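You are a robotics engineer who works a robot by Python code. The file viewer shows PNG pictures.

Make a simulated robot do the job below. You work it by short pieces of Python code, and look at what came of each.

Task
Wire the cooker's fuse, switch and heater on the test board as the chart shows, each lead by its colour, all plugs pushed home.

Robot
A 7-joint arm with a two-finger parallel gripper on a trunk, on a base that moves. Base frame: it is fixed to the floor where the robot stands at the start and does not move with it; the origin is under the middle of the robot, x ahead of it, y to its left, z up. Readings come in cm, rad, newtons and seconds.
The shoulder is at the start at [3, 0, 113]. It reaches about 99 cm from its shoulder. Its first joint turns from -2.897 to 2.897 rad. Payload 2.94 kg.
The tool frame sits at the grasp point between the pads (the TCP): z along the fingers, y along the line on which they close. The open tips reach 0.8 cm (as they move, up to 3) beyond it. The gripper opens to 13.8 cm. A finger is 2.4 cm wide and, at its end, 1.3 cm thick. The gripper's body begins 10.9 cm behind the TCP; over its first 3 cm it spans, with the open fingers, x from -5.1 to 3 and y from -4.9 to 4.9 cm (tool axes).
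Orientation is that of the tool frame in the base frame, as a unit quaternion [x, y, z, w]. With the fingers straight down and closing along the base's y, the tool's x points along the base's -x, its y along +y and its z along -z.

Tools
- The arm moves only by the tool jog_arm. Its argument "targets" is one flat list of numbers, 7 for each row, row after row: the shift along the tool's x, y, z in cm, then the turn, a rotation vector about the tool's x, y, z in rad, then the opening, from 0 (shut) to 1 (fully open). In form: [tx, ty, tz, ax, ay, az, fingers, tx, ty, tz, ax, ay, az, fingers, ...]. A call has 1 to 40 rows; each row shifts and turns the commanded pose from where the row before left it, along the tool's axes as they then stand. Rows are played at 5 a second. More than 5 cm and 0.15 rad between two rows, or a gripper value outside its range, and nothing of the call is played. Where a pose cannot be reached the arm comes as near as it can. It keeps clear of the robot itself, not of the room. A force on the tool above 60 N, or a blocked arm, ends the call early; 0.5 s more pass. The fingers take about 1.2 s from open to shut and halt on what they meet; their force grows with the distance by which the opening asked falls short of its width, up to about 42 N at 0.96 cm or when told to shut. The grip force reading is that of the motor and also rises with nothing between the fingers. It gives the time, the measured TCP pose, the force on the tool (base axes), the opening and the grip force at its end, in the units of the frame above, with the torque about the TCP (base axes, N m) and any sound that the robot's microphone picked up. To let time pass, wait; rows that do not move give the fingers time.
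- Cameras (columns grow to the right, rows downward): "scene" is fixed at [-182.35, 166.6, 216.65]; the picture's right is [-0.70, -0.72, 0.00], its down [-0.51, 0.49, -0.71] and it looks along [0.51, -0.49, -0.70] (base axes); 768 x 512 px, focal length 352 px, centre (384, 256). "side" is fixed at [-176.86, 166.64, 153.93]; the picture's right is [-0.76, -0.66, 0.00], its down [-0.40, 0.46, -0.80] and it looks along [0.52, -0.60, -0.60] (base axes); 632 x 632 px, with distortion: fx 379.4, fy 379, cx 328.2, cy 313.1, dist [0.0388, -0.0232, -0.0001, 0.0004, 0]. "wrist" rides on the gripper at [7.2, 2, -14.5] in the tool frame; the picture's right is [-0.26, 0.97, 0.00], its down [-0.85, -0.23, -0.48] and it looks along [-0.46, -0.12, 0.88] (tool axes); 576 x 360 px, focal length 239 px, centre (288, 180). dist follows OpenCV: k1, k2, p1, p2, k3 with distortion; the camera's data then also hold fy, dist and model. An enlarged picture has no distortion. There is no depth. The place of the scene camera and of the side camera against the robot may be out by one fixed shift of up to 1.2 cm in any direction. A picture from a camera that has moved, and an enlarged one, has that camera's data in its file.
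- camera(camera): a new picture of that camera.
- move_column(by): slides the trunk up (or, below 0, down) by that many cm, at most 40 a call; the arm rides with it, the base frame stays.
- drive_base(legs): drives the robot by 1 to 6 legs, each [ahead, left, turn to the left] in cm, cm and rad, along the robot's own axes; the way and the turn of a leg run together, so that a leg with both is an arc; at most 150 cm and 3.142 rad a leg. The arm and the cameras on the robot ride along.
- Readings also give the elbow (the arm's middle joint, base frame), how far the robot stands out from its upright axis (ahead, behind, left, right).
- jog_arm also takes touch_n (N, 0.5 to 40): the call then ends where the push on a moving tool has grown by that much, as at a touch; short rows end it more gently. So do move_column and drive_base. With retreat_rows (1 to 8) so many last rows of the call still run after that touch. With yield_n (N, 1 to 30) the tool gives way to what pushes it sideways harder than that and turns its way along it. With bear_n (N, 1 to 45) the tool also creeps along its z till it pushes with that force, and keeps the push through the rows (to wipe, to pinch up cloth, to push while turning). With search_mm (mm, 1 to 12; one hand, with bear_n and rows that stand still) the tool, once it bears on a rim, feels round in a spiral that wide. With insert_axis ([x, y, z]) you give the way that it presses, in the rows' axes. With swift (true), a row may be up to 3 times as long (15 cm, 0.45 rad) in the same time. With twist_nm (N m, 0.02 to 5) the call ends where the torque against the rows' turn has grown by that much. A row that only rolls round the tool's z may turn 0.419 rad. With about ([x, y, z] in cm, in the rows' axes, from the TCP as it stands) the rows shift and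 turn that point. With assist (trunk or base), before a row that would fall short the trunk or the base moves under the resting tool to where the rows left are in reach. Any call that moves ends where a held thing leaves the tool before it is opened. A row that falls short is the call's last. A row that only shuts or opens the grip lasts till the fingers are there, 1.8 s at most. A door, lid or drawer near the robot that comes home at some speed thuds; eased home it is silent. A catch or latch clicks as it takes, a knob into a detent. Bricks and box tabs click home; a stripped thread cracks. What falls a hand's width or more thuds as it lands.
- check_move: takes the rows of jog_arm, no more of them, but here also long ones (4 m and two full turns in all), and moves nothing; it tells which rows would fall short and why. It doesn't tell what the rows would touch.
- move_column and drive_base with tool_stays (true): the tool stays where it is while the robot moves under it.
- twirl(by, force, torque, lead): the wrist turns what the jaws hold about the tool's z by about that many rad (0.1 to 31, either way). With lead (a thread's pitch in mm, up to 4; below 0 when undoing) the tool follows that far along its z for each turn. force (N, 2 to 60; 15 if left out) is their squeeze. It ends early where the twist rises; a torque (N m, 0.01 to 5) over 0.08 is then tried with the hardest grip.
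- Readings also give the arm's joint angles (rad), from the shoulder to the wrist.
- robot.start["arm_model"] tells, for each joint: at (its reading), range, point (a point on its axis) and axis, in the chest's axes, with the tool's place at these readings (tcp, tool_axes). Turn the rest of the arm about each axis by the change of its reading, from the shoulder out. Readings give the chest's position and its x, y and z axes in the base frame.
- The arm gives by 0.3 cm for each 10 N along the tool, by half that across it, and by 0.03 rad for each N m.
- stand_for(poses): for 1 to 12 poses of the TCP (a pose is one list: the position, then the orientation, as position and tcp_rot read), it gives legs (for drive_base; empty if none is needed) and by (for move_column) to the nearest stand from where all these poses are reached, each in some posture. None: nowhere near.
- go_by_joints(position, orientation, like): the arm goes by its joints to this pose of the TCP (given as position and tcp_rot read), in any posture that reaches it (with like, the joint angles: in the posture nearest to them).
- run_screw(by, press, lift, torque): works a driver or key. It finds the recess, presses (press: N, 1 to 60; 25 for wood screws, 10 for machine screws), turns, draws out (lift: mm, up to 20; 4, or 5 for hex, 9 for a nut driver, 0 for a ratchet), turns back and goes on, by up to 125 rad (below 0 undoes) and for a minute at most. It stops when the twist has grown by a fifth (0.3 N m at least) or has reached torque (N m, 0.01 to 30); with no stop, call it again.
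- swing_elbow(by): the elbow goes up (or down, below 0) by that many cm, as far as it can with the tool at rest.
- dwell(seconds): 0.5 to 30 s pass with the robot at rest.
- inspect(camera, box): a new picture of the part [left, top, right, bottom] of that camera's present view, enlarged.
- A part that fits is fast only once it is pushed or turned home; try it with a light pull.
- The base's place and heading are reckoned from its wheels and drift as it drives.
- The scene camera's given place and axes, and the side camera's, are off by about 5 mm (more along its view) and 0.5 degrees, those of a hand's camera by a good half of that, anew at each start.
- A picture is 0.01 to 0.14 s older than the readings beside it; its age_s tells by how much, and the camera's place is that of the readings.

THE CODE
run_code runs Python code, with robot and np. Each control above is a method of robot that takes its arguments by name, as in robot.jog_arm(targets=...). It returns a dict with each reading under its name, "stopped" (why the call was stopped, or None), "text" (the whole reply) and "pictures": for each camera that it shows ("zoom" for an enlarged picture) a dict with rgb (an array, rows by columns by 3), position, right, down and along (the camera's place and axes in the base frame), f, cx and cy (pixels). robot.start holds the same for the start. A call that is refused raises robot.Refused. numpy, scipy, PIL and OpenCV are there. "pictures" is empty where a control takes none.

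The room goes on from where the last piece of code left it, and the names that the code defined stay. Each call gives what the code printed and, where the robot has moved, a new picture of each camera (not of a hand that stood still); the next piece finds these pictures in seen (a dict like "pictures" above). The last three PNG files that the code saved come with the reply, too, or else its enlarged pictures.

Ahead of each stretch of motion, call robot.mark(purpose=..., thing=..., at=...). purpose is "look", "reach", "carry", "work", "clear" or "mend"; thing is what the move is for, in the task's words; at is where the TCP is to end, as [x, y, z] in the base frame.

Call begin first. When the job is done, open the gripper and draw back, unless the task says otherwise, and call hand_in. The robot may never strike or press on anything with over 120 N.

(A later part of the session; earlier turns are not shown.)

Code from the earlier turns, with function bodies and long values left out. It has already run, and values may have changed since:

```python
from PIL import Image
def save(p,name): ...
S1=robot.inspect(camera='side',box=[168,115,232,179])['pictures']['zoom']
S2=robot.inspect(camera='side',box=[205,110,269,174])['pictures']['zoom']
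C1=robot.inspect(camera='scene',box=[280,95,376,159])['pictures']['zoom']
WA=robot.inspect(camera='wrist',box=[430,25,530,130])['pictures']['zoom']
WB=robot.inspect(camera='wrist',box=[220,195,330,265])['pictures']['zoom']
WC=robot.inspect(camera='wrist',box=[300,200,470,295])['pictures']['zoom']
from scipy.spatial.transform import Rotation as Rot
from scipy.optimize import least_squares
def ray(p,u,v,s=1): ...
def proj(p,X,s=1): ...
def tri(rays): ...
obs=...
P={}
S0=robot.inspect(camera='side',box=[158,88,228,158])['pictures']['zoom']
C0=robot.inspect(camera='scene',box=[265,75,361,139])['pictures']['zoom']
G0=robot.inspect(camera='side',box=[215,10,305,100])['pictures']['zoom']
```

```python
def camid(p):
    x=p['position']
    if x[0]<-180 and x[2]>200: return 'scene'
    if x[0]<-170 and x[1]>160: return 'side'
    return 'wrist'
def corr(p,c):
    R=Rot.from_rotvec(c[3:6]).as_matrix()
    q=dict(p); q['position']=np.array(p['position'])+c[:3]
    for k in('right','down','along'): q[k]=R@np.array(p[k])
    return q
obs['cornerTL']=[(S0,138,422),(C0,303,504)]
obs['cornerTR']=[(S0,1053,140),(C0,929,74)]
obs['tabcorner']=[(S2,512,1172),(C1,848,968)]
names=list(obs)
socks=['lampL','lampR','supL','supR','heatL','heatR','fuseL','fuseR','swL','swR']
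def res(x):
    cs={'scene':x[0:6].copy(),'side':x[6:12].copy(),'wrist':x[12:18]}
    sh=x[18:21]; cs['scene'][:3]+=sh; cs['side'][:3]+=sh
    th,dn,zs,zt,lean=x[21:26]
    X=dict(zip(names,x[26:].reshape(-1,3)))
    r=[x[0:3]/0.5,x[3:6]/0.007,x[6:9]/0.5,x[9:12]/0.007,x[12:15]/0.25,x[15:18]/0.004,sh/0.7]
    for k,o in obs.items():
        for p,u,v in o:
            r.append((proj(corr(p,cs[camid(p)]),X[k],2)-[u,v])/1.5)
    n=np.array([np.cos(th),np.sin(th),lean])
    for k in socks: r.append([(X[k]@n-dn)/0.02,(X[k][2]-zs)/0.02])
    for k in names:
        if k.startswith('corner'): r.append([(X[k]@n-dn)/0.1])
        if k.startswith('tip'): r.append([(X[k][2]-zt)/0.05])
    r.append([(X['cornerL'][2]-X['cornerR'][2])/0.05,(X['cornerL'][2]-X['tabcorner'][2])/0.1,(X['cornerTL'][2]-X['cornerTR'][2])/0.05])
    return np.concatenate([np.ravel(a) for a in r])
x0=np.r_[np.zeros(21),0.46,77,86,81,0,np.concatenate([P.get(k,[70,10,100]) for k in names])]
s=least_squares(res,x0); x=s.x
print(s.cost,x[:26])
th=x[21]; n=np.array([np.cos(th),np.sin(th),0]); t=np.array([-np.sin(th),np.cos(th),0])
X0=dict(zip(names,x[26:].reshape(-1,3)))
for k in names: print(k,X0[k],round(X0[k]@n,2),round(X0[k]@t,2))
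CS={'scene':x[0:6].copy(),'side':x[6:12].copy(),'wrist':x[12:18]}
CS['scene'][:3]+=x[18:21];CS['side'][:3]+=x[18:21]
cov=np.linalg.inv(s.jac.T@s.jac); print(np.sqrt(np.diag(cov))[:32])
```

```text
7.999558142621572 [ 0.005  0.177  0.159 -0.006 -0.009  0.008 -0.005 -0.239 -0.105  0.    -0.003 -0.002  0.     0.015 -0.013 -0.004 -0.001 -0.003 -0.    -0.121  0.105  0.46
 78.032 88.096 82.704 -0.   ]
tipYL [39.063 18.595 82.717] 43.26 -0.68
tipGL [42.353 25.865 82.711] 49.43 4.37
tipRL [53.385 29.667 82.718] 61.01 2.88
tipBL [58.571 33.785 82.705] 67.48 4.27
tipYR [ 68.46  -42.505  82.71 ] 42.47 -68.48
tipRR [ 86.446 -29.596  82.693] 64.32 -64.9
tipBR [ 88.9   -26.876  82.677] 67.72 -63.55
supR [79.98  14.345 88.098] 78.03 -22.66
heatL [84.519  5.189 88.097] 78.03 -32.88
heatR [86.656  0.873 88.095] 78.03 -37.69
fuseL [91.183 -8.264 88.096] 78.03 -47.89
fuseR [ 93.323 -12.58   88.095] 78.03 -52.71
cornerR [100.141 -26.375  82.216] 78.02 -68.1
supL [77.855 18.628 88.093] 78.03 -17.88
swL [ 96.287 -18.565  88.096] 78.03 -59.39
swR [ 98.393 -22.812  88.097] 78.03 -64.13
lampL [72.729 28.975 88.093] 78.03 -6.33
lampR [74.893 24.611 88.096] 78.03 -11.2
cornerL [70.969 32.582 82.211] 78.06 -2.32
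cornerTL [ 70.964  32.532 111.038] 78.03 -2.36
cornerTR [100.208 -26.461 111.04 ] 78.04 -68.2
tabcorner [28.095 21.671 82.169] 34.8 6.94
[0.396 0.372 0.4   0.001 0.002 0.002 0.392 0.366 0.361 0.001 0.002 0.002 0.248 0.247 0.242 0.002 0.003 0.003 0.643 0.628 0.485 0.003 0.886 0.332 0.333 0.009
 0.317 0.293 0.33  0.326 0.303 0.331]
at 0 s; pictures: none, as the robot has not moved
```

```python
def cc(p): return corr(p,CS[camid(p)])
def onplane(p,u,v,nrm,d,s=2):
    o,r=ray(p,u,v,s); return o+r*(d-o@nrm)/(r@nrm)
def ntz(X): return np.array([X@n,X@t,X[2]])
ez=np.array([0,0,1.])
s0=cc(S0); c0=cc(C0)
a=onplane(s0,421,588,n,78.03); print('box back top left',ntz(a))
b=onplane(s0,481,874,n,78.03); print('box back bottom left',ntz(b))
print('box front top left',ntz(onplane(s0,511,592,t,a@t)))
f=onplane(s0,568,880,t,b@t);print('box front bottom left',ntz(f))
print('box front bottom right',ntz(onplane(s0,676,833,n,f@n)))
print('red sw',ntz(onplane(s0,620,770,n,f@n-0.6)),ntz(onplane(s0,620,808,n,f@n-0.6)))
bc=onplane(s0,478,800,t,-8.77);print('bulb centre',ntz(bc),'r',67/2/s0['f']*np.linalg.norm(bc-s0['position']))
print('bulb centre scene',ntz(onplane(c0,523,732,t,-8.77)))
print('heater centre front',ntz(onplane(s0,727,560,t,-35.28)),'bottom',ntz(onplane(s0,752,786,t,-35.28)))
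print('switch',ntz(onplane(s0,1078,594,t,-61.76)))
wa=cc(WA); wb=cc(WB)
for nm,p,pts in [('YL',wa,[(444,67),(406,96),(312,172),(277,198)]),('GL',wa,[(702,118),(663,151),(570,231),(535,261)]),('RL',wa,[(783,469),(745,495),(655,560),(624,582)]),('BL',wa,[(892,594),(856,616),(765,673),(732,692)]),
                 ('YR',wb,[(87,226),(114,205),(186,146),(215,126)]),('GR',wb,[(567,411),(595,390),(660,329),(686,310)]),('RR',wb,[(707,595),(735,577),(803,524),(832,507)]),('BR',wb,[(813,634),(843,617),(915,568),(943,552)])]:
    Q=np.array([ntz(onplane(p,u,v,ez,82.72)) for u,v in pts]); d=Q[0]-Q[3]
    print(nm,Q[0],np.linalg.norm(np.diff(Q,axis=0),axis=1),np.degrees(np.arctan2(d[1],d[0])))
# gripper box drawn on side picture
g0=cc(G0)
R0=Rot.from_quat(robot.start['tcp_rot']).as_matrix(); p0=np.array(robot.start['position'])
import cv2
im=np.array(Image.fromarray(G0['rgb']).resize((1264,1264),Image.LANCZOS))
def dot(im,p,X,s=2,c=(255,0,0),r=3):
    u=proj(p,X,s); cv2.circle(im,(int(round(u[0]-.5)),int(round(u[1]-.5))),r,c,-1)
for X in [[xx,yy,zz] for xx in(-5.1,3) for yy in(-4.9,4.9) for zz in(-10.9,-13.9)]+[[xx,yy,.8] for xx in(-1.2,1.2) for yy in(-6.9,6.9)]+[[7.2,2,-14.5]]:
    dot(im,g0,p0+R0@np.array(X))
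Image.fromarray(im).save('z0.png')
w=robot.start['pictures']['wrist']
im=np.array(Image.fromarray(w['rgb']).resize((1728,1080),Image.LANCZOS))
for X in [[xx,yy,.8] for xx in(-1.2,1.2) for yy in(-6.9,6.9)]+[[0,0,0],[0,0,3]]:
    dot(im,w,p0+R0@np.array(X),3)
Image.fromarray(im).save('z1.png')
```

```text
box back top left [ 78.03  -16.755 103.317]
box back bottom left [ 78.03  -16.715  93.646]
box front top left [ 74.359 -16.755 103.344]
box front bottom left [ 74.418 -16.715  93.627]
box front bottom right [ 74.418 -24.479  93.636]
red sw [ 73.818 -20.623  96.642] [ 73.818 -20.124  95.434]
bulb centre [72.223 -8.77  98.097] r 2.800355194291058
bulb centre scene [72.167 -8.77  98.131]
heater centre front [ 76.694 -35.28  101.055] bottom [ 77.46  -35.28   92.957]
switch [ 76.675 -61.76   95.121]
YL [43.231 -0.691 82.72 ] [1.108 2.858 1.067] 89.52761064221642
GL [49.423  4.367 82.72 ] [1.147 2.831 1.095] 95.56693499182323
RL [61.045  2.894 82.72 ] [1.171 2.885 1.013] 92.41899929563873
BL [67.495  4.264 82.72 ] [1.111 2.889 1.054] 88.67566644829746
YR [ 42.475 -68.477  82.72 ] [1.103 2.96  1.08 ] -90.62780048069472
GR [ 56.177 -63.085  82.72 ] [1.147 2.943 1.012] -84.6273787727255
RR [ 64.316 -64.89   82.72 ] [1.13  2.955 1.088] -87.74687070803807
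BR [ 67.699 -63.538  82.72 ] [1.156 2.942 1.046] -90.05686645053049
at 0 s; pictures: z0.png, z1.png
```

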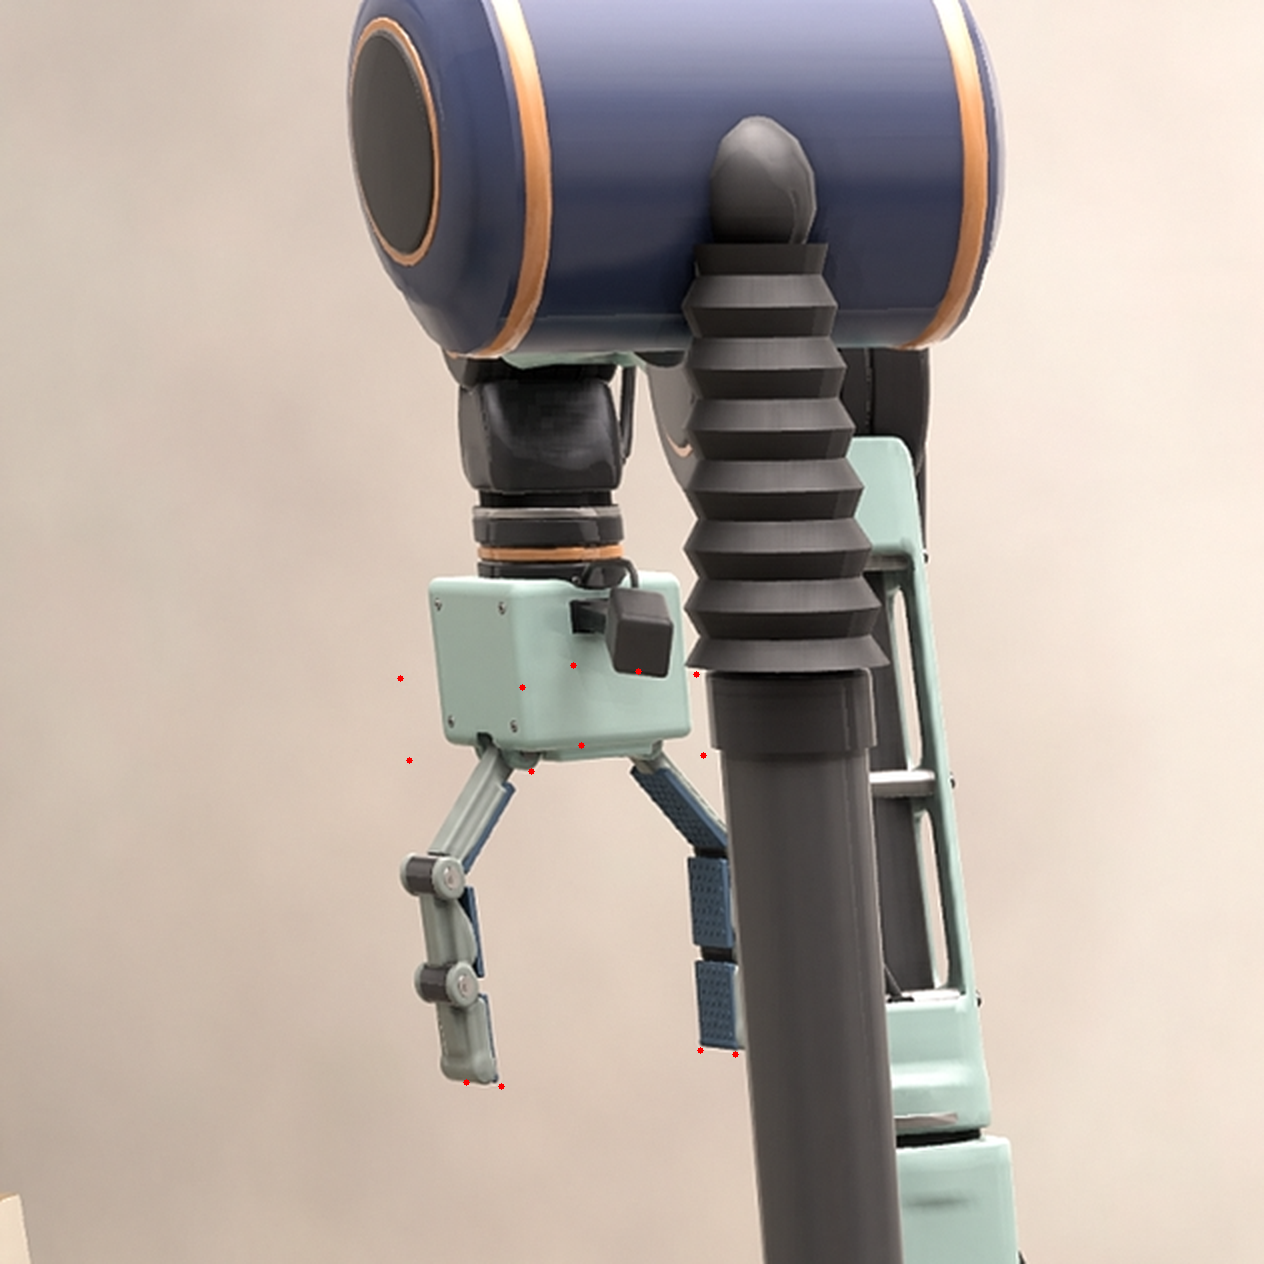

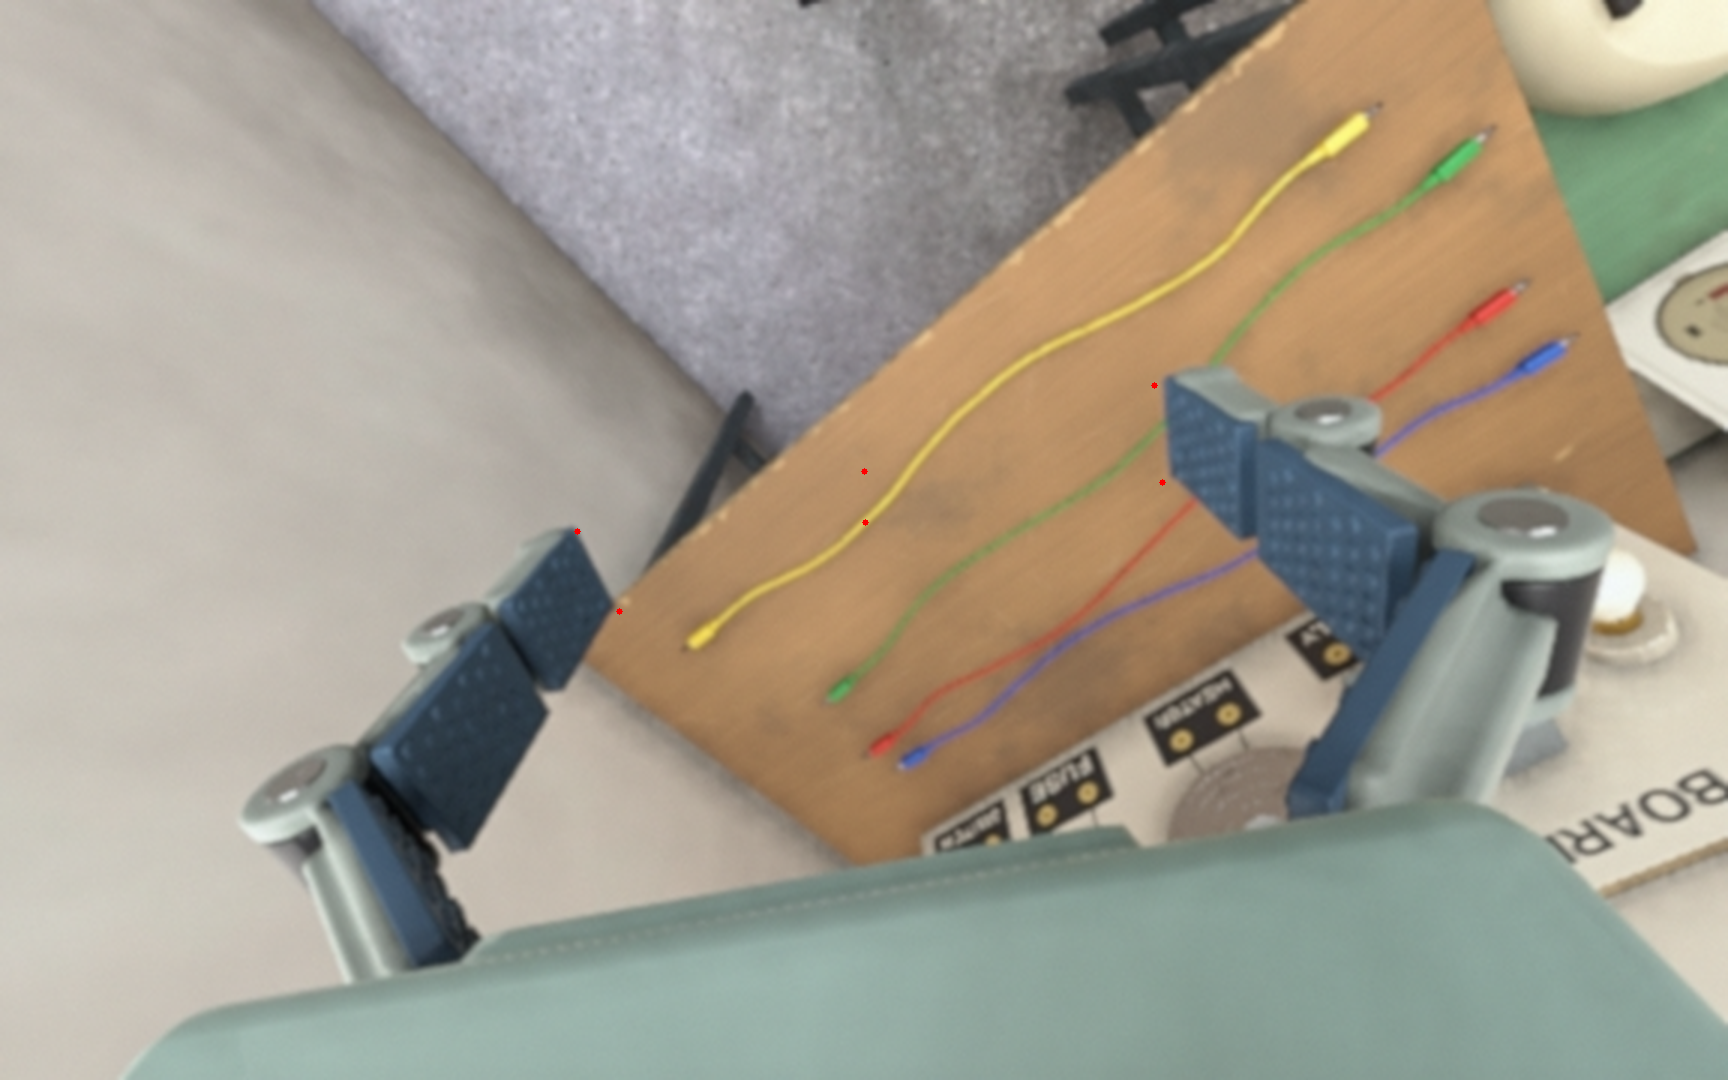

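```python
AM=robot.start['arm_model']
def fk(q):
    R=np.eye(3); p=np.zeros(3); pts=[]
    for i in range(7):
        a=np.array(AM['axis'][i]); a=a/np.linalg.norm(a); c=np.array(AM['point'][i])
        pts.append(R@c+p)
        Ri=Rot.from_rotvec(a*(q[i]-AM['at'][i])).as_matrix()
        p=p+R@(c-Ri@c); R=R@Ri
    return R@np.array(AM['tcp'])+p, R@np.array(AM['tool_axes']).T, pts
def ik(q,p,R,it=30):
    q=np.array(q,float)
    for _ in range(it):
        p1,R1,_=fk(q); e=np.r_[(p-p1)/30,Rot.from_matrix(R@R1.T).as_rotvec()]
        if np.linalg.norm(e)<1e-4: break
        J=np.zeros((6,7))
        for i in range(7):
            dq=q.copy();dq[i]+=1e-4;p2,R2,_=fk(dq);J[:,i]=np.r_[(p2-p1)/30,Rot.from_matrix(R2@R1.T).as_rotvec()]/1e-4
        q+=J.T@np.linalg.solve(J@J.T+1e-3*np.eye(6),e)
    return q,np.linalg.norm(e)
PHI=np.radians(50)
def Rtool(yaw,phi=PHI):
    f=np.array([np.cos(yaw),np.sin(yaw),0]); z=f*np.sin(phi)-ez*np.cos(phi); y=np.cross(ez,f); x=np.cross(y,z)
    return np.stack([x,y,z],1)
print(Rtool(0,0))
tips={'BL':(67.5,4.26,88.7),'BR':(67.7,-63.5,-90),'RL':(61,2.9,92.4),'RR':(64.3,-64.9,-87.7),'GL':(49.4,4.4,95.6),'GR':(56.2,-63.1,-84.6),'YL':(43.2,-.7,89.5),'YR':(42.5,-68.5,-90.6)}
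seq=[('BL','supL'),('BR','heatL'),('RL','supR'),('RR','fuseL'),('GL','heatR'),('GR','swR'),('YL','fuseR'),('YR','swL')]
for (bn,bt,h) in [(0,-33,113),(0,-33,93),(0,-33,85)]:
    print('stand',bn,bt,h)
    q=np.array(AM['at']); cur=(np.array(AM['tcp']),0.,0.)
    for pl,so in seq:
        a=np.radians(tips[pl][2])
        pk=np.array([tips[pl][0]-4.7*np.cos(a)-bn,tips[pl][1]-4.7*np.sin(a)-bt,85.2-h])
        ins=np.array([78-3.5-bn,X0[so]@t-bt,90.5-h])
        for nm,g in [(pl,(pk,a,PHI)),(so,(ins,0.,PHI))]:
            m=9
            for s_ in np.linspace(0,1,12)[1:]:
                q,e=ik(q,cur[0]*(1-s_)+g[0]*s_+ez*6*np.sin(np.pi*s_),Rtool(cur[1]*(1-s_)+g[1]*s_,cur[2]*(1-s_)+g[2]*s_),8); m=min(m,q[5])
            cur=g; print(nm,q.round(2),round(e,3),'minq6',round(m,2),'elbow',(fk(q)[2][3]+[bn,bt,h]).round(0))
```

```text
[[-1.  0.  0.]
 [ 0.  1.  0.]
 [ 0.  0. -1.]]
stand 0 -33 113
BL [ 0.02  1.29  0.44  0.99  0.6   0.88 -1.84] 0.0 minq6 0.62 elbow [ 38. -32. 120.]
supL [ 0.37  1.16  0.99  1.65  0.9  -0.83 -1.39] 0.0 minq6 -0.83 elbow [ 36. -42. 126.]
BR [ 0.44  1.4   0.83  0.99  1.37 -1.5  -1.  ] 0.0 minq6 -1.5 elbow [ 37. -46. 117.]
heatL [ 0.67  1.11  0.95  1.74  0.81 -0.61 -1.43] 0.0 minq6 -1.45 elbow [ 31. -51. 127.]
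RL [ 0.18  1.21  0.62  1.29  0.44  0.75 -1.89] 0.0 minq6 -0.5 elbow [ 37. -37. 123.]
supR [ 0.46  1.14  0.97  1.7   0.87 -0.77 -1.39] 0.0 minq6 -0.77 elbow [ 34. -45. 126.]
RR [ 0.55  1.3   0.82  1.26  1.35 -1.46 -0.9 ] 0.0 minq6 -1.46 elbow [ 34. -49. 120.]
fuseL [ 0.88  1.09  0.87  1.66  0.82 -0.32 -1.59] 0.0 minq6 -1.4 elbow [ 26. -57. 128.]
GL [ 0.34  1.14  0.8   1.73  0.36  0.48 -1.92] 0.0 minq6 -0.24 elbow [ 36. -42. 126.]
heatR [ 0.77  1.13  0.97  1.74  0.8  -0.55 -1.51] 0.0 minq6 -0.55 elbow [ 29. -54. 127.]
GR [ 0.73  1.21  0.9   1.7   1.26 -1.52 -0.69] 0.0 minq6 -1.52 elbow [ 31. -54. 124.]
swR [ 0.75  1.02  0.32  1.35  1.26  0.24 -1.84] 0.0 minq6 -1.45 elbow [ 27. -54. 129.]
YL [ 0.45  0.98  0.71  2.08  0.99  0.36 -2.52] 0.0 minq6 0.26 elbow [ 32. -45. 131.]
fuseR [ 0.6   0.91  0.32  1.59  2.35  0.18 -2.81] 0.0 minq6 0.11 elbow [ 29. -49. 133.]
YR [-0.68  1.4  -1.16  2.06  4.17 -0.32 -2.44] 0.0 minq6 -0.32 elbow [ 33. -13. 118.]
swL [ 0.89  1.05  0.65  1.47  2.27 -0.01 -3.01] 0.0 minq6 -0.17 elbow [ 25. -57. 128.]
stand 0 -33 93
BL [-0.01  0.96  0.38  0.99  0.62  1.09 -1.61] 0.0 minq6 0.93 elbow [ 34. -32. 111.]
supL [-0.77  0.62 -0.69  1.57  0.5   0.23 -0.08] 0.0 minq6 0.22 elbow [ 21. -19. 121.]
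BR [-0.42  1.33 -1.44  1.    0.51  1.16  1.17] 0.0 minq6 0.29 elbow [ 36. -22. 101.]
heatL [-0.2   0.48 -0.26  1.67  0.63  0.17 -0.56] 0.0 minq6 0.17 elbow [ 22. -30. 123.]
RL [ 0.16  0.85  0.58  1.3   0.53  0.99 -1.68] 0.0 minq6 0.2 elbow [ 32. -36. 115.]
supR [-0.59  0.54 -0.53  1.62  0.44  0.19 -0.15] 0.0 minq6 0.18 elbow [ 22. -23. 122.]
RR [-0.52  1.26 -1.41  1.26  0.49  0.98  1.07] 0.0 minq6 0.24 elbow [ 35. -19. 103.]
fuseL [ 0.37  0.52  0.11  1.58  0.71  0.26 -0.91] 0.0 minq6 0.23 elbow [ 23. -40. 123.]
GL [ 0.31  0.66  0.76  1.73  0.6   0.8  -1.79] 0.0 minq6 0.31 elbow [ 27. -38. 120.]
heatR [ 0.05  0.47 -0.06  1.66  0.58  0.17 -0.62] 0.0 minq6 0.17 elbow [ 22. -34. 124.]
GR [-0.76  1.18 -1.47  1.7   0.53  0.76  0.91] 0.0 minq6 0.17 elbow [ 30. -12. 106.]
swR [ 0.63  0.7   0.13  1.26  0.73  0.52 -1.09] 0.0 minq6 0.26 elbow [ 24. -48. 118.]
YL [ 0.52  0.42  0.81  2.09  0.87  0.74 -2.01] 0.0 minq6 0.55 elbow [ 19. -39. 125.]
fuseR [ 0.49  0.56  0.17  1.51  0.7   0.32 -0.97] 0.0 minq6 0.32 elbow [ 23. -43. 122.]
YR [-0.81  1.06 -1.53  2.07  0.53  0.55  0.79] 0.0 minq6 0.18 elbow [ 27. -12. 111.]
swL [ 0.65  0.65  0.26  1.38  0.61  0.4  -0.98] 0.0 minq6 0.19 elbow [ 23. -47. 120.]
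stand 0 -33 85
BL [-0.03  0.9   0.36  0.86  0.6   1.22 -1.48] 0.0 minq6 1.07 elbow [ 33. -31. 105.]
supL [-0.69  0.5  -0.58  1.45  0.11  0.4   0.21] 0.0 minq6 0.4 elbow [ 19. -22. 115.]
BR [-0.33  1.1  -1.16  0.87  0.14  1.25  1.26] 0.0 minq6 0.46 elbow [ 35. -25. 100.]
heatL [-0.23  0.4  -0.3   1.54  0.32  0.35 -0.25] 0.0 minq6 0.35 elbow [ 20. -30. 117.]
RL [ 0.08  0.73  0.46  1.2   0.61  1.14 -1.6 ] 0.0 minq6 0.39 elbow [ 29. -34. 110.]
supR [-0.52  0.44 -0.44  1.5   0.08  0.37  0.14] 0.0 minq6 0.37 elbow [ 20. -25. 116.]
RR [-0.43  0.98 -1.13  1.16  0.04  1.06  1.24] 0.0 minq6 0.41 elbow [ 32. -23. 104.]
fuseL [ 0.3   0.44  0.03  1.45  0.5   0.44 -0.65] 0.0 minq6 0.41 elbow [ 21. -38. 116.]
GL [ 0.25  0.5   0.67  1.64  0.67  0.98 -1.7 ] 0.0 minq6 0.49 elbow [ 23. -36. 115.]
heatR [ 0.06  0.39 -0.04  1.54  0.25  0.35 -0.28] 0.0 minq6 0.35 elbow [ 20. -34. 117.]
GR [-0.65  0.71 -1.11  1.62 -0.26  0.84  1.39] 0.0 minq6 0.36 elbow [ 24. -21. 111.]
swR [ 0.68  0.66  0.23  1.12  0.46  0.65 -0.82] 0.0 minq6 0.44 elbow [ 23. -48. 111.]
YL [ 0.66  0.29  0.96  2.    0.81  0.9  -1.82] 0.0 minq6 0.68 elbow [ 14. -38. 119.]
fuseR [ 0.56  0.5   0.28  1.39  0.34  0.47 -0.61] 0.0 minq6 0.47 elbow [ 21. -43. 115.]
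YR [-0.51  0.28 -0.86  1.98 -0.85  0.88  1.8 ] 0.0 minq6 0.37 elbow [ 15. -29. 119.]
swL [ 0.63  0.58  0.24  1.25  0.45  0.57 -0.77] 0.0 minq6 0.39 elbow [ 22. -46. 113.]
at 0 s; pictures: none, as the robot has not moved
```

```python
w=cc(robot.start['pictures']['wrist'])
for u,v in [(745,395),(1070,97),(1105,38),(805,3),(790,440),(560,240),(320,5)]:
    print((u,v),ntz(onplane(w,u,v,ez,0,3)))
print('table right corner',ntz(onplane(w,585,655,ez,82.2,3)),ntz(onplane(w,860,862,ez,82.2,3)))
F=robot.inspect(camera='scene',box=[270,130,470,270])['pictures']['zoom']
save(F,'z0.png')
F=robot.inspect(camera='side',box=[170,130,370,330])['pictures']['zoom']
save(F,'z1.png')
def quat(R): return Rot.from_matrix(R).as_quat()
poses=[]
for pl,so in [seq[0],seq[1],seq[5],seq[6],seq[7]]:
    a=np.radians(tips[pl][2])
    pk=n*(tips[pl][0]-4.7*np.cos(a))+t*(tips[pl][1]-4.7*np.sin(a))+ez*85.2
    poses.append(list(pk)+list(quat(Rtool(a+th))))
    poses.append(list(X0[so]-3.5*n+2.4*ez)+list(quat(Rtool(th))))
print(robot.stand_for(poses=[[float(v) for v in p] for p in poses])['text'])
```

```text
(745, 395) [ 38.678 -73.559   0.   ]
(1070, 97) [39.274  2.275  0.   ]
(1105, 38) [36.288 10.87   0.   ]
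(805, 3) [  1.539 -21.436   0.   ]
(790, 440) [ 51.253 -73.511   0.   ]
(560, 240) [ -2.854 -77.7     0.   ]
(320, 5) [-48.435 -77.953   0.   ]
table right corner [ 36.761 -76.259  82.2  ] [ 76.726 -76.44   82.2  ]
legs: [[22.5, -15.0, 0.0]]
by: 0.0
at 0 s; pictures: scene, wrist, side, z0.png, z1.png
```

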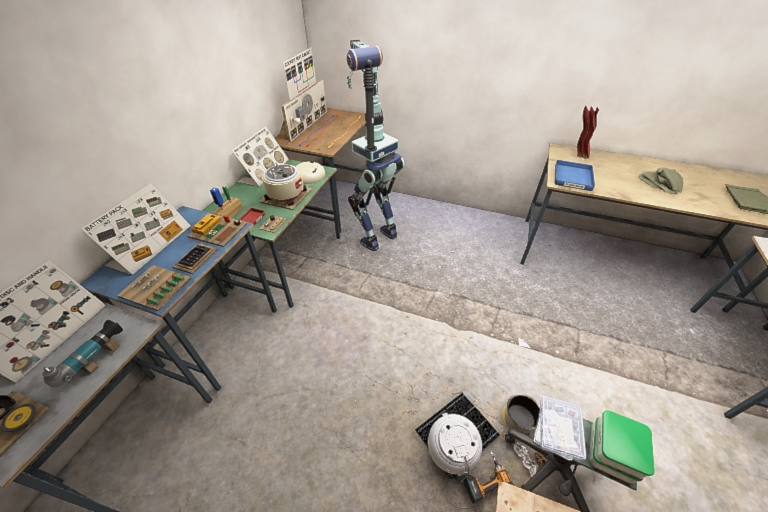

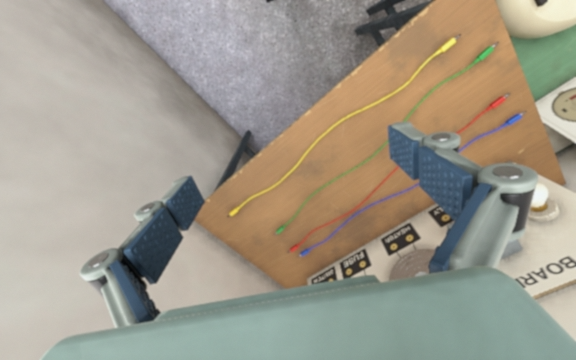

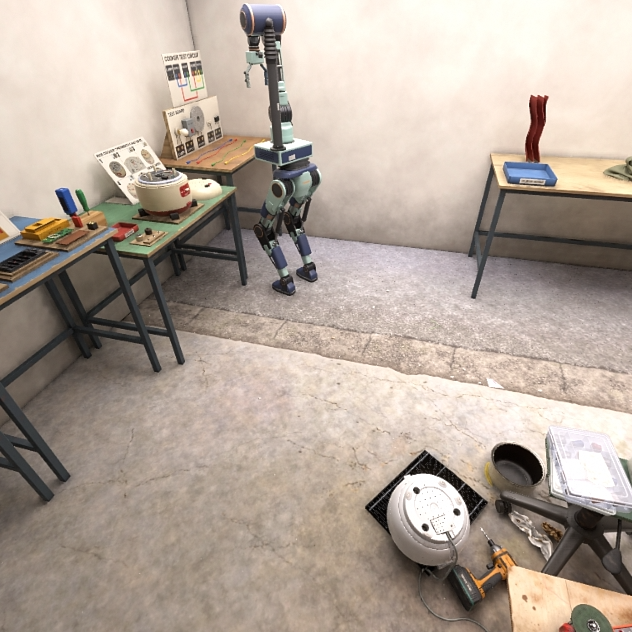

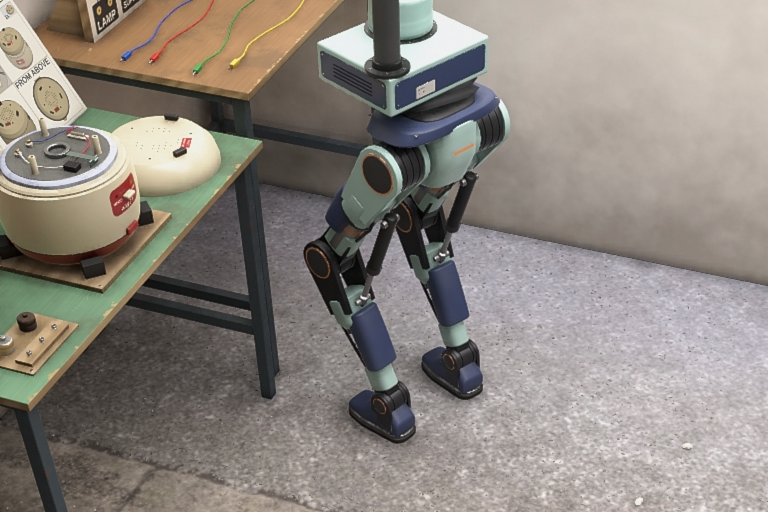

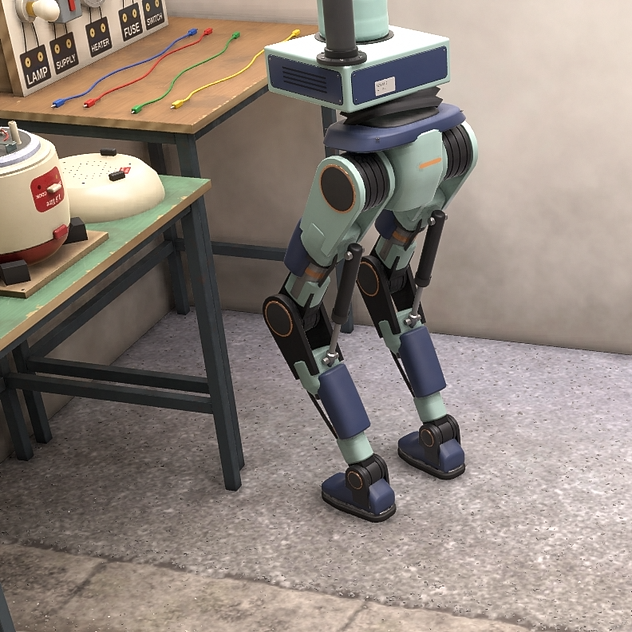

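```python
def W(a,b,c): return n*a+t*b+ez*c
robot.mark(purpose='reach',thing='blue lead, left plug',at=[float(v) for v in W(67.4,-0.5,85.2)])
r=robot.drive_base(legs=[[8.8,-31.0,0.46]])
print(r['text'])
D1=r
D1w=robot.camera(camera='wrist')['pictures']['wrist']
D1z=[robot.inspect(camera='wrist',box=b)['pictures']['zoom'] for b in ([230,200,400,300],[380,120,576,300])]
if not r['stopped']:
    r=robot.move_column(by=-26)
    print(r['text'])
for i,p in enumerate([D1w]+D1z):
    im=Image.fromarray(p['rgb']); im=im.resize((im.width*2,im.height*2),Image.LANCZOS); im.save(f'z{i}.png')
```

```text
time: 3.4
position: [59.03, -25.89, 122.87]
tcp_rot: [-0.23, 0.973, 0.001, 0.001]
force: [0.5, 0.7, -0.4]
wrist_torque: [0.0, -0.03, -0.03]
grip_width: 13.79
finger_force: 0.1
joint angles: [0.302, 0.054, -0.126, 1.574, 0.007, 1.515, -0.429]
elbow: [24.1, -27.16, 148.74]
trunk travel left (down, up): [-35.0, 10.4]
robot x, y, heading: [15.68, -29.08, 0.466]
stands out: [45.0, 28.3, 28.3, 28.3]
chest position: [15.95, -29.01, 112.98]
chest axes: [[0.8949, 0.4462, 0.0001], [-0.4462, 0.8949, -0.0003], [-0.0002, 0.0002, 1.0]]
time: 7.1
position: [58.96, -25.96, 96.98]
tcp_rot: [-0.23, 0.973, 0.001, 0.001]
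force: [0.7, 0.2, 0.6]
wrist_torque: [0.02, 0.03, -0.01]
grip_width: 13.79
finger_force: 0.1
joint angles: [0.3, 0.054, -0.129, 1.573, 0.007, 1.515, -0.429]
elbow: [23.91, -27.43, 122.69]
trunk travel left (down, up): [-9.0, 36.4]
robot x, y, heading: [15.7, -29.1, 0.466]
stands out: [45.0, 28.3, 28.3, 28.3]
chest position: [15.88, -28.94, 87.02]
chest axes: [[0.8949, 0.4463, 0.0], [-0.4463, 0.8949, 0.0], [0.0, 0.0, 1.0]]
at 7 s; pictures: scene, wrist, side, z0.png, z1.png, z2.png
```

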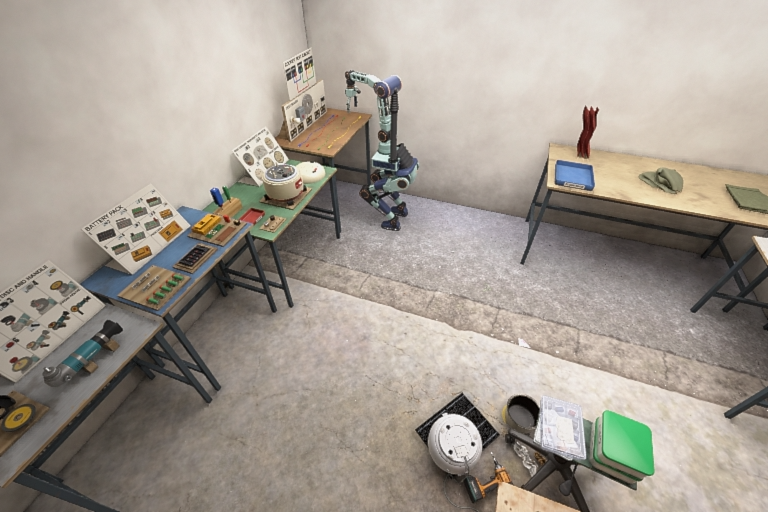

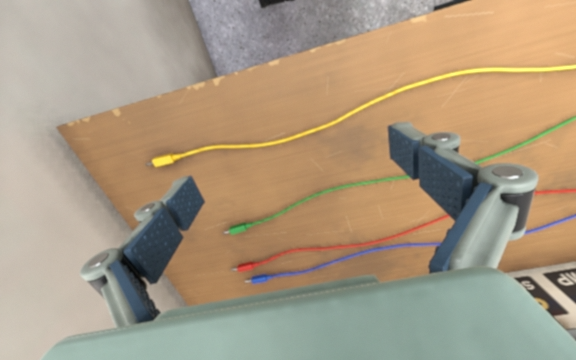

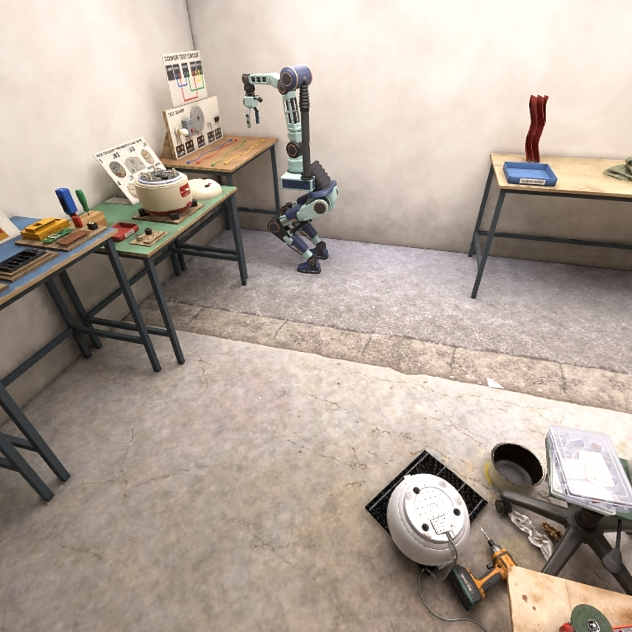

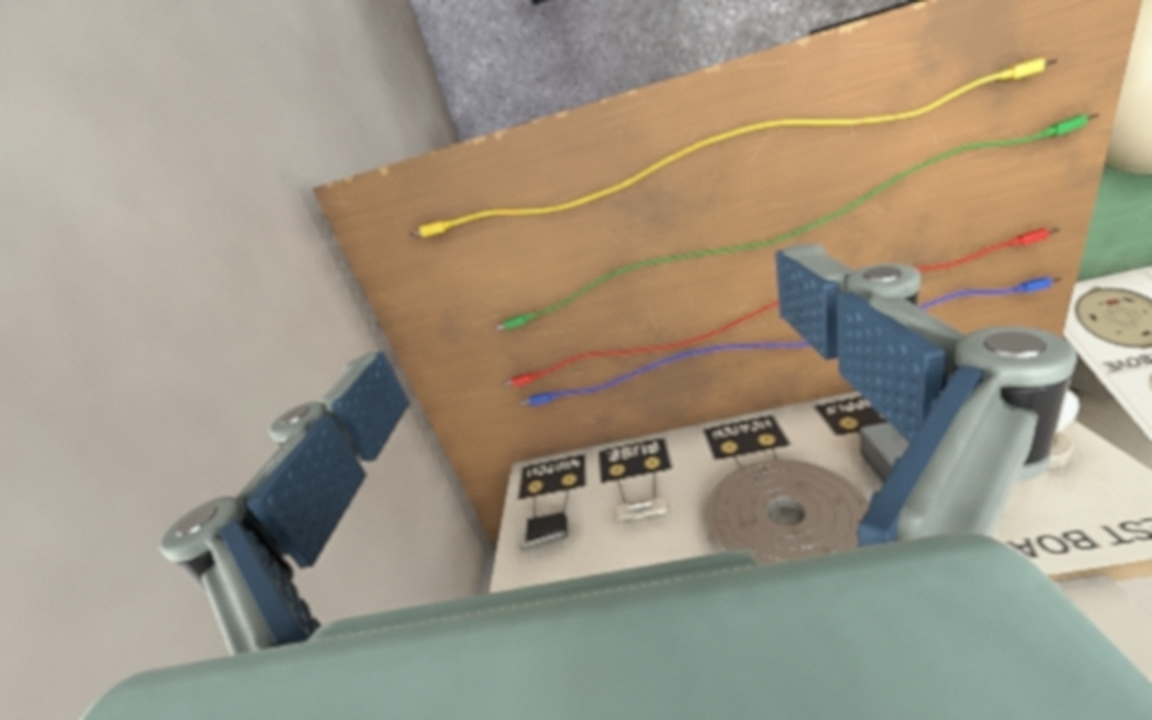

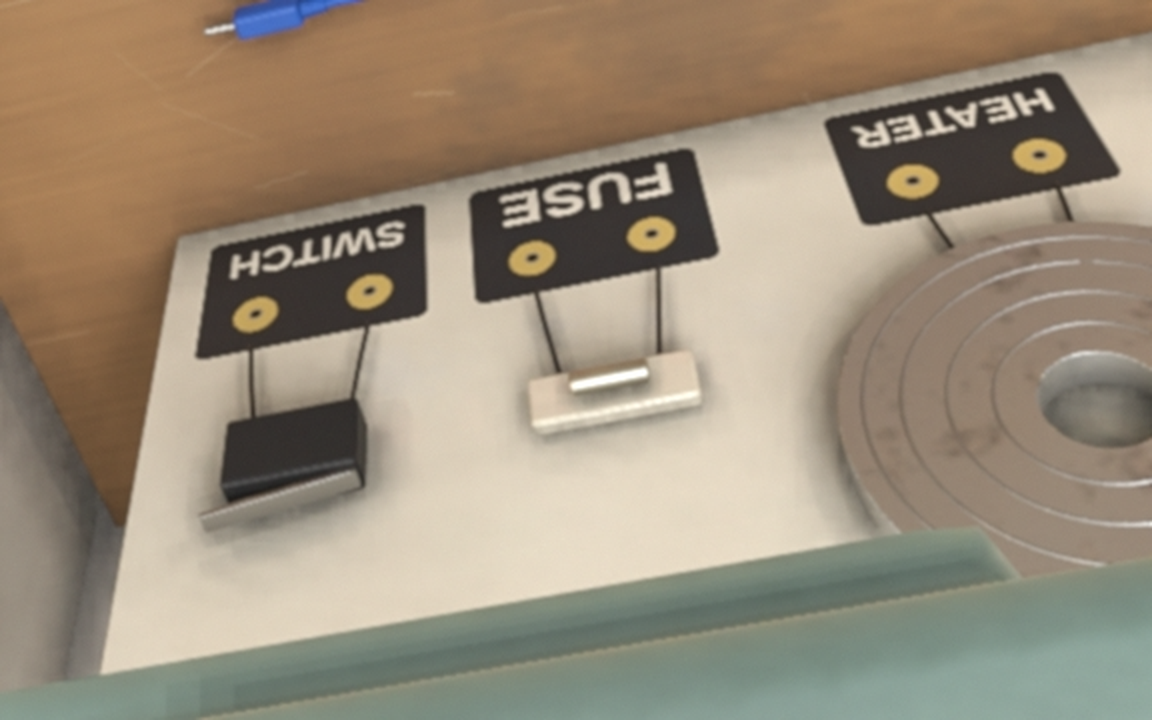

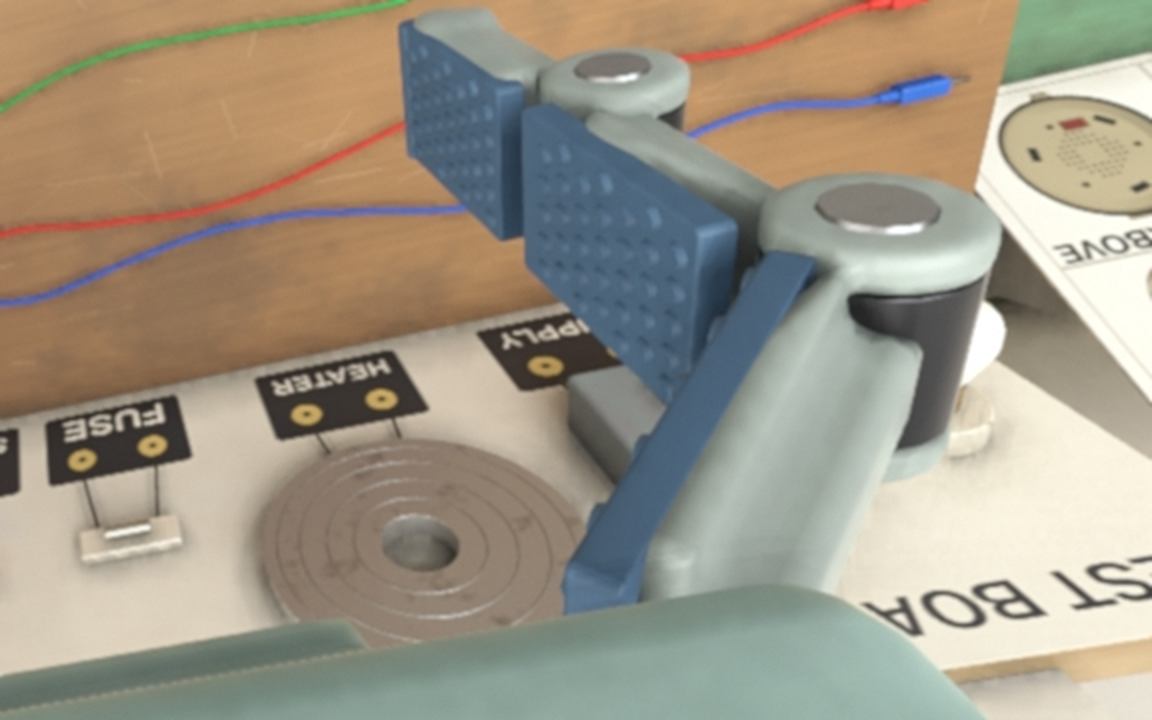

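```python
from scipy.interpolate import CubicSpline, PchipInterpolator
ST={'r':r}
def pose():
    r=ST['r']; return np.array(r['position'],float),Rot.from_quat(r['tcp_rot']).as_matrix()
def rows_from(poses,grips,start=None):
    p,R=start or pose(); rows=[]
    for (p2,R2),g in zip(poses,grips):
        rows+=list(R.T@(p2-p))+list(Rot.from_matrix(R.T@R2).as_rotvec())+[g]
        p,R=p2,R2
    return [float(v) for v in rows]
def yawtilt(R):
    y=R[:,1]; yaw=np.arctan2(-y[0],y[1]); f=np.array([np.cos(yaw),np.sin(yaw),0])
    return yaw,np.arctan2(R[:,2]@f,-R[2,2])
def path(wps,step=4.2,astep=0.135,ease=True):
    # wps: (position, yaw, tilt); smooth curve from the present pose
    p,R=pose(); y0,t0=yawtilt(R); dR=Rot.from_matrix(Rtool(y0,t0).T@R).as_rotvec()
    K=np.array([np.r_[p,y0,t0]]+[np.r_[w[0],w[1],w[2]] for w in wps])
    def cost(D): return np.maximum(np.linalg.norm(D[:,:3],axis=1)/step,np.linalg.norm(D[:,3:],axis=1)/astep)
    u=np.r_[0,np.cumsum(cost(np.diff(K,axis=0)))]
    f=PchipInterpolator(u,K); uu=np.linspace(0,u[-1],400); Q=f(uu)
    L=np.r_[0,np.cumsum(cost(np.diff(Q,axis=0)))]
    N=int(np.ceil(L[-1]+(1.0 if ease else 0)))
    wgt=np.ones(N)
    if ease and N>=3: wgt[0]=wgt[-1]=0.5
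    s=np.cumsum(wgt)/wgt.sum()
    Q=f(np.interp(s*L[-1],L,uu))
    return [(q[:3],Rtool(q[3],q[4])@Rot.from_rotvec(dR*(1-si)).as_matrix()) for q,si in zip(Q,s)]
def short(r):
    p=np.array(r['position']);R=Rot.from_quat(r['tcp_rot']).as_matrix();y,tl=yawtilt(R);F=np.array(r['force'])
    print('t',r['time'],'ntz',ntz(p),'yaw',round(np.degrees(y-th),2),'tilt',round(np.degrees(tl),2),'roll',round(np.degrees(R[2,1]),2),'F',ntz(F),'grip',r['grip_width'],r['finger_force'],'q',r['joint angles'],'stopped:',r['stopped'])
    for l in r['text'].split('\n'):
        if l.split(':')[0] not in('time','position','tcp_rot','force','wrist_torque','grip_width','finger_force','joint angles','elbow','trunk travel left (down, up)','robot x, y, heading','stands out','chest position','chest axes'): print('   ',l)
def jog(rows,**k):
    r=robot.jog_arm(targets=rows,**k); ST['r']=r; short(r); return r
def show(ps,s=2):
    for i,p in enumerate(ps):
        im=Image.fromarray(p['rgb']); im.resize((im.width*s,im.height*s),Image.LANCZOS).save(f'z{i}.png')
def zoom(cam,box): return robot.inspect(camera=cam,box=[int(b) for b in box])['pictures']['zoom']
# drift check with the pictures of the stand
L1=zoom('wrist',[135,130,235,190]); L2=zoom('wrist',[210,210,330,295])
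show([L1,L2])
for nm,p,u,v in [('swR',D1z[0],255,314),('swL',D1z[0],369,291),('fuseR',D1z[0],532,258),('fuseL',D1z[0],652,234),('heatR',D1z[0],912,181),('heatL',D1z[0],1039,155),('supR',D1z[1],545,366),('tipBR',D1z[0],206,31),('tipBL',D1z[1],969,78)]:
    print(nm,proj(p,X0[nm],2)-[u,v],ntz(onplane(p,u,v,ez,X0[nm][2]))-ntz(X0[nm]))
```

```text
swR [23.623  7.95 ] [-0.666 -0.801 -0.   ]
swL [22.493  7.757] [-0.638 -0.768  0.   ]
fuseR [21.961  7.478] [-0.611 -0.762  0.   ]
fuseL [21.754  6.909] [-0.574 -0.766  0.   ]
heatR [22.742  6.395] [-0.548 -0.818  0.   ]
heatL [22.687  6.457] [-0.545 -0.819  0.   ]
supR [13.449  3.235] [-0.488 -0.83   0.   ]
tipBR [19.973  8.26 ] [-0.598 -0.661  0.   ]
tipBL [11.05   3.254] [-0.399 -0.686  0.   ]
at 7 s; pictures: z0.png, z1.png
```

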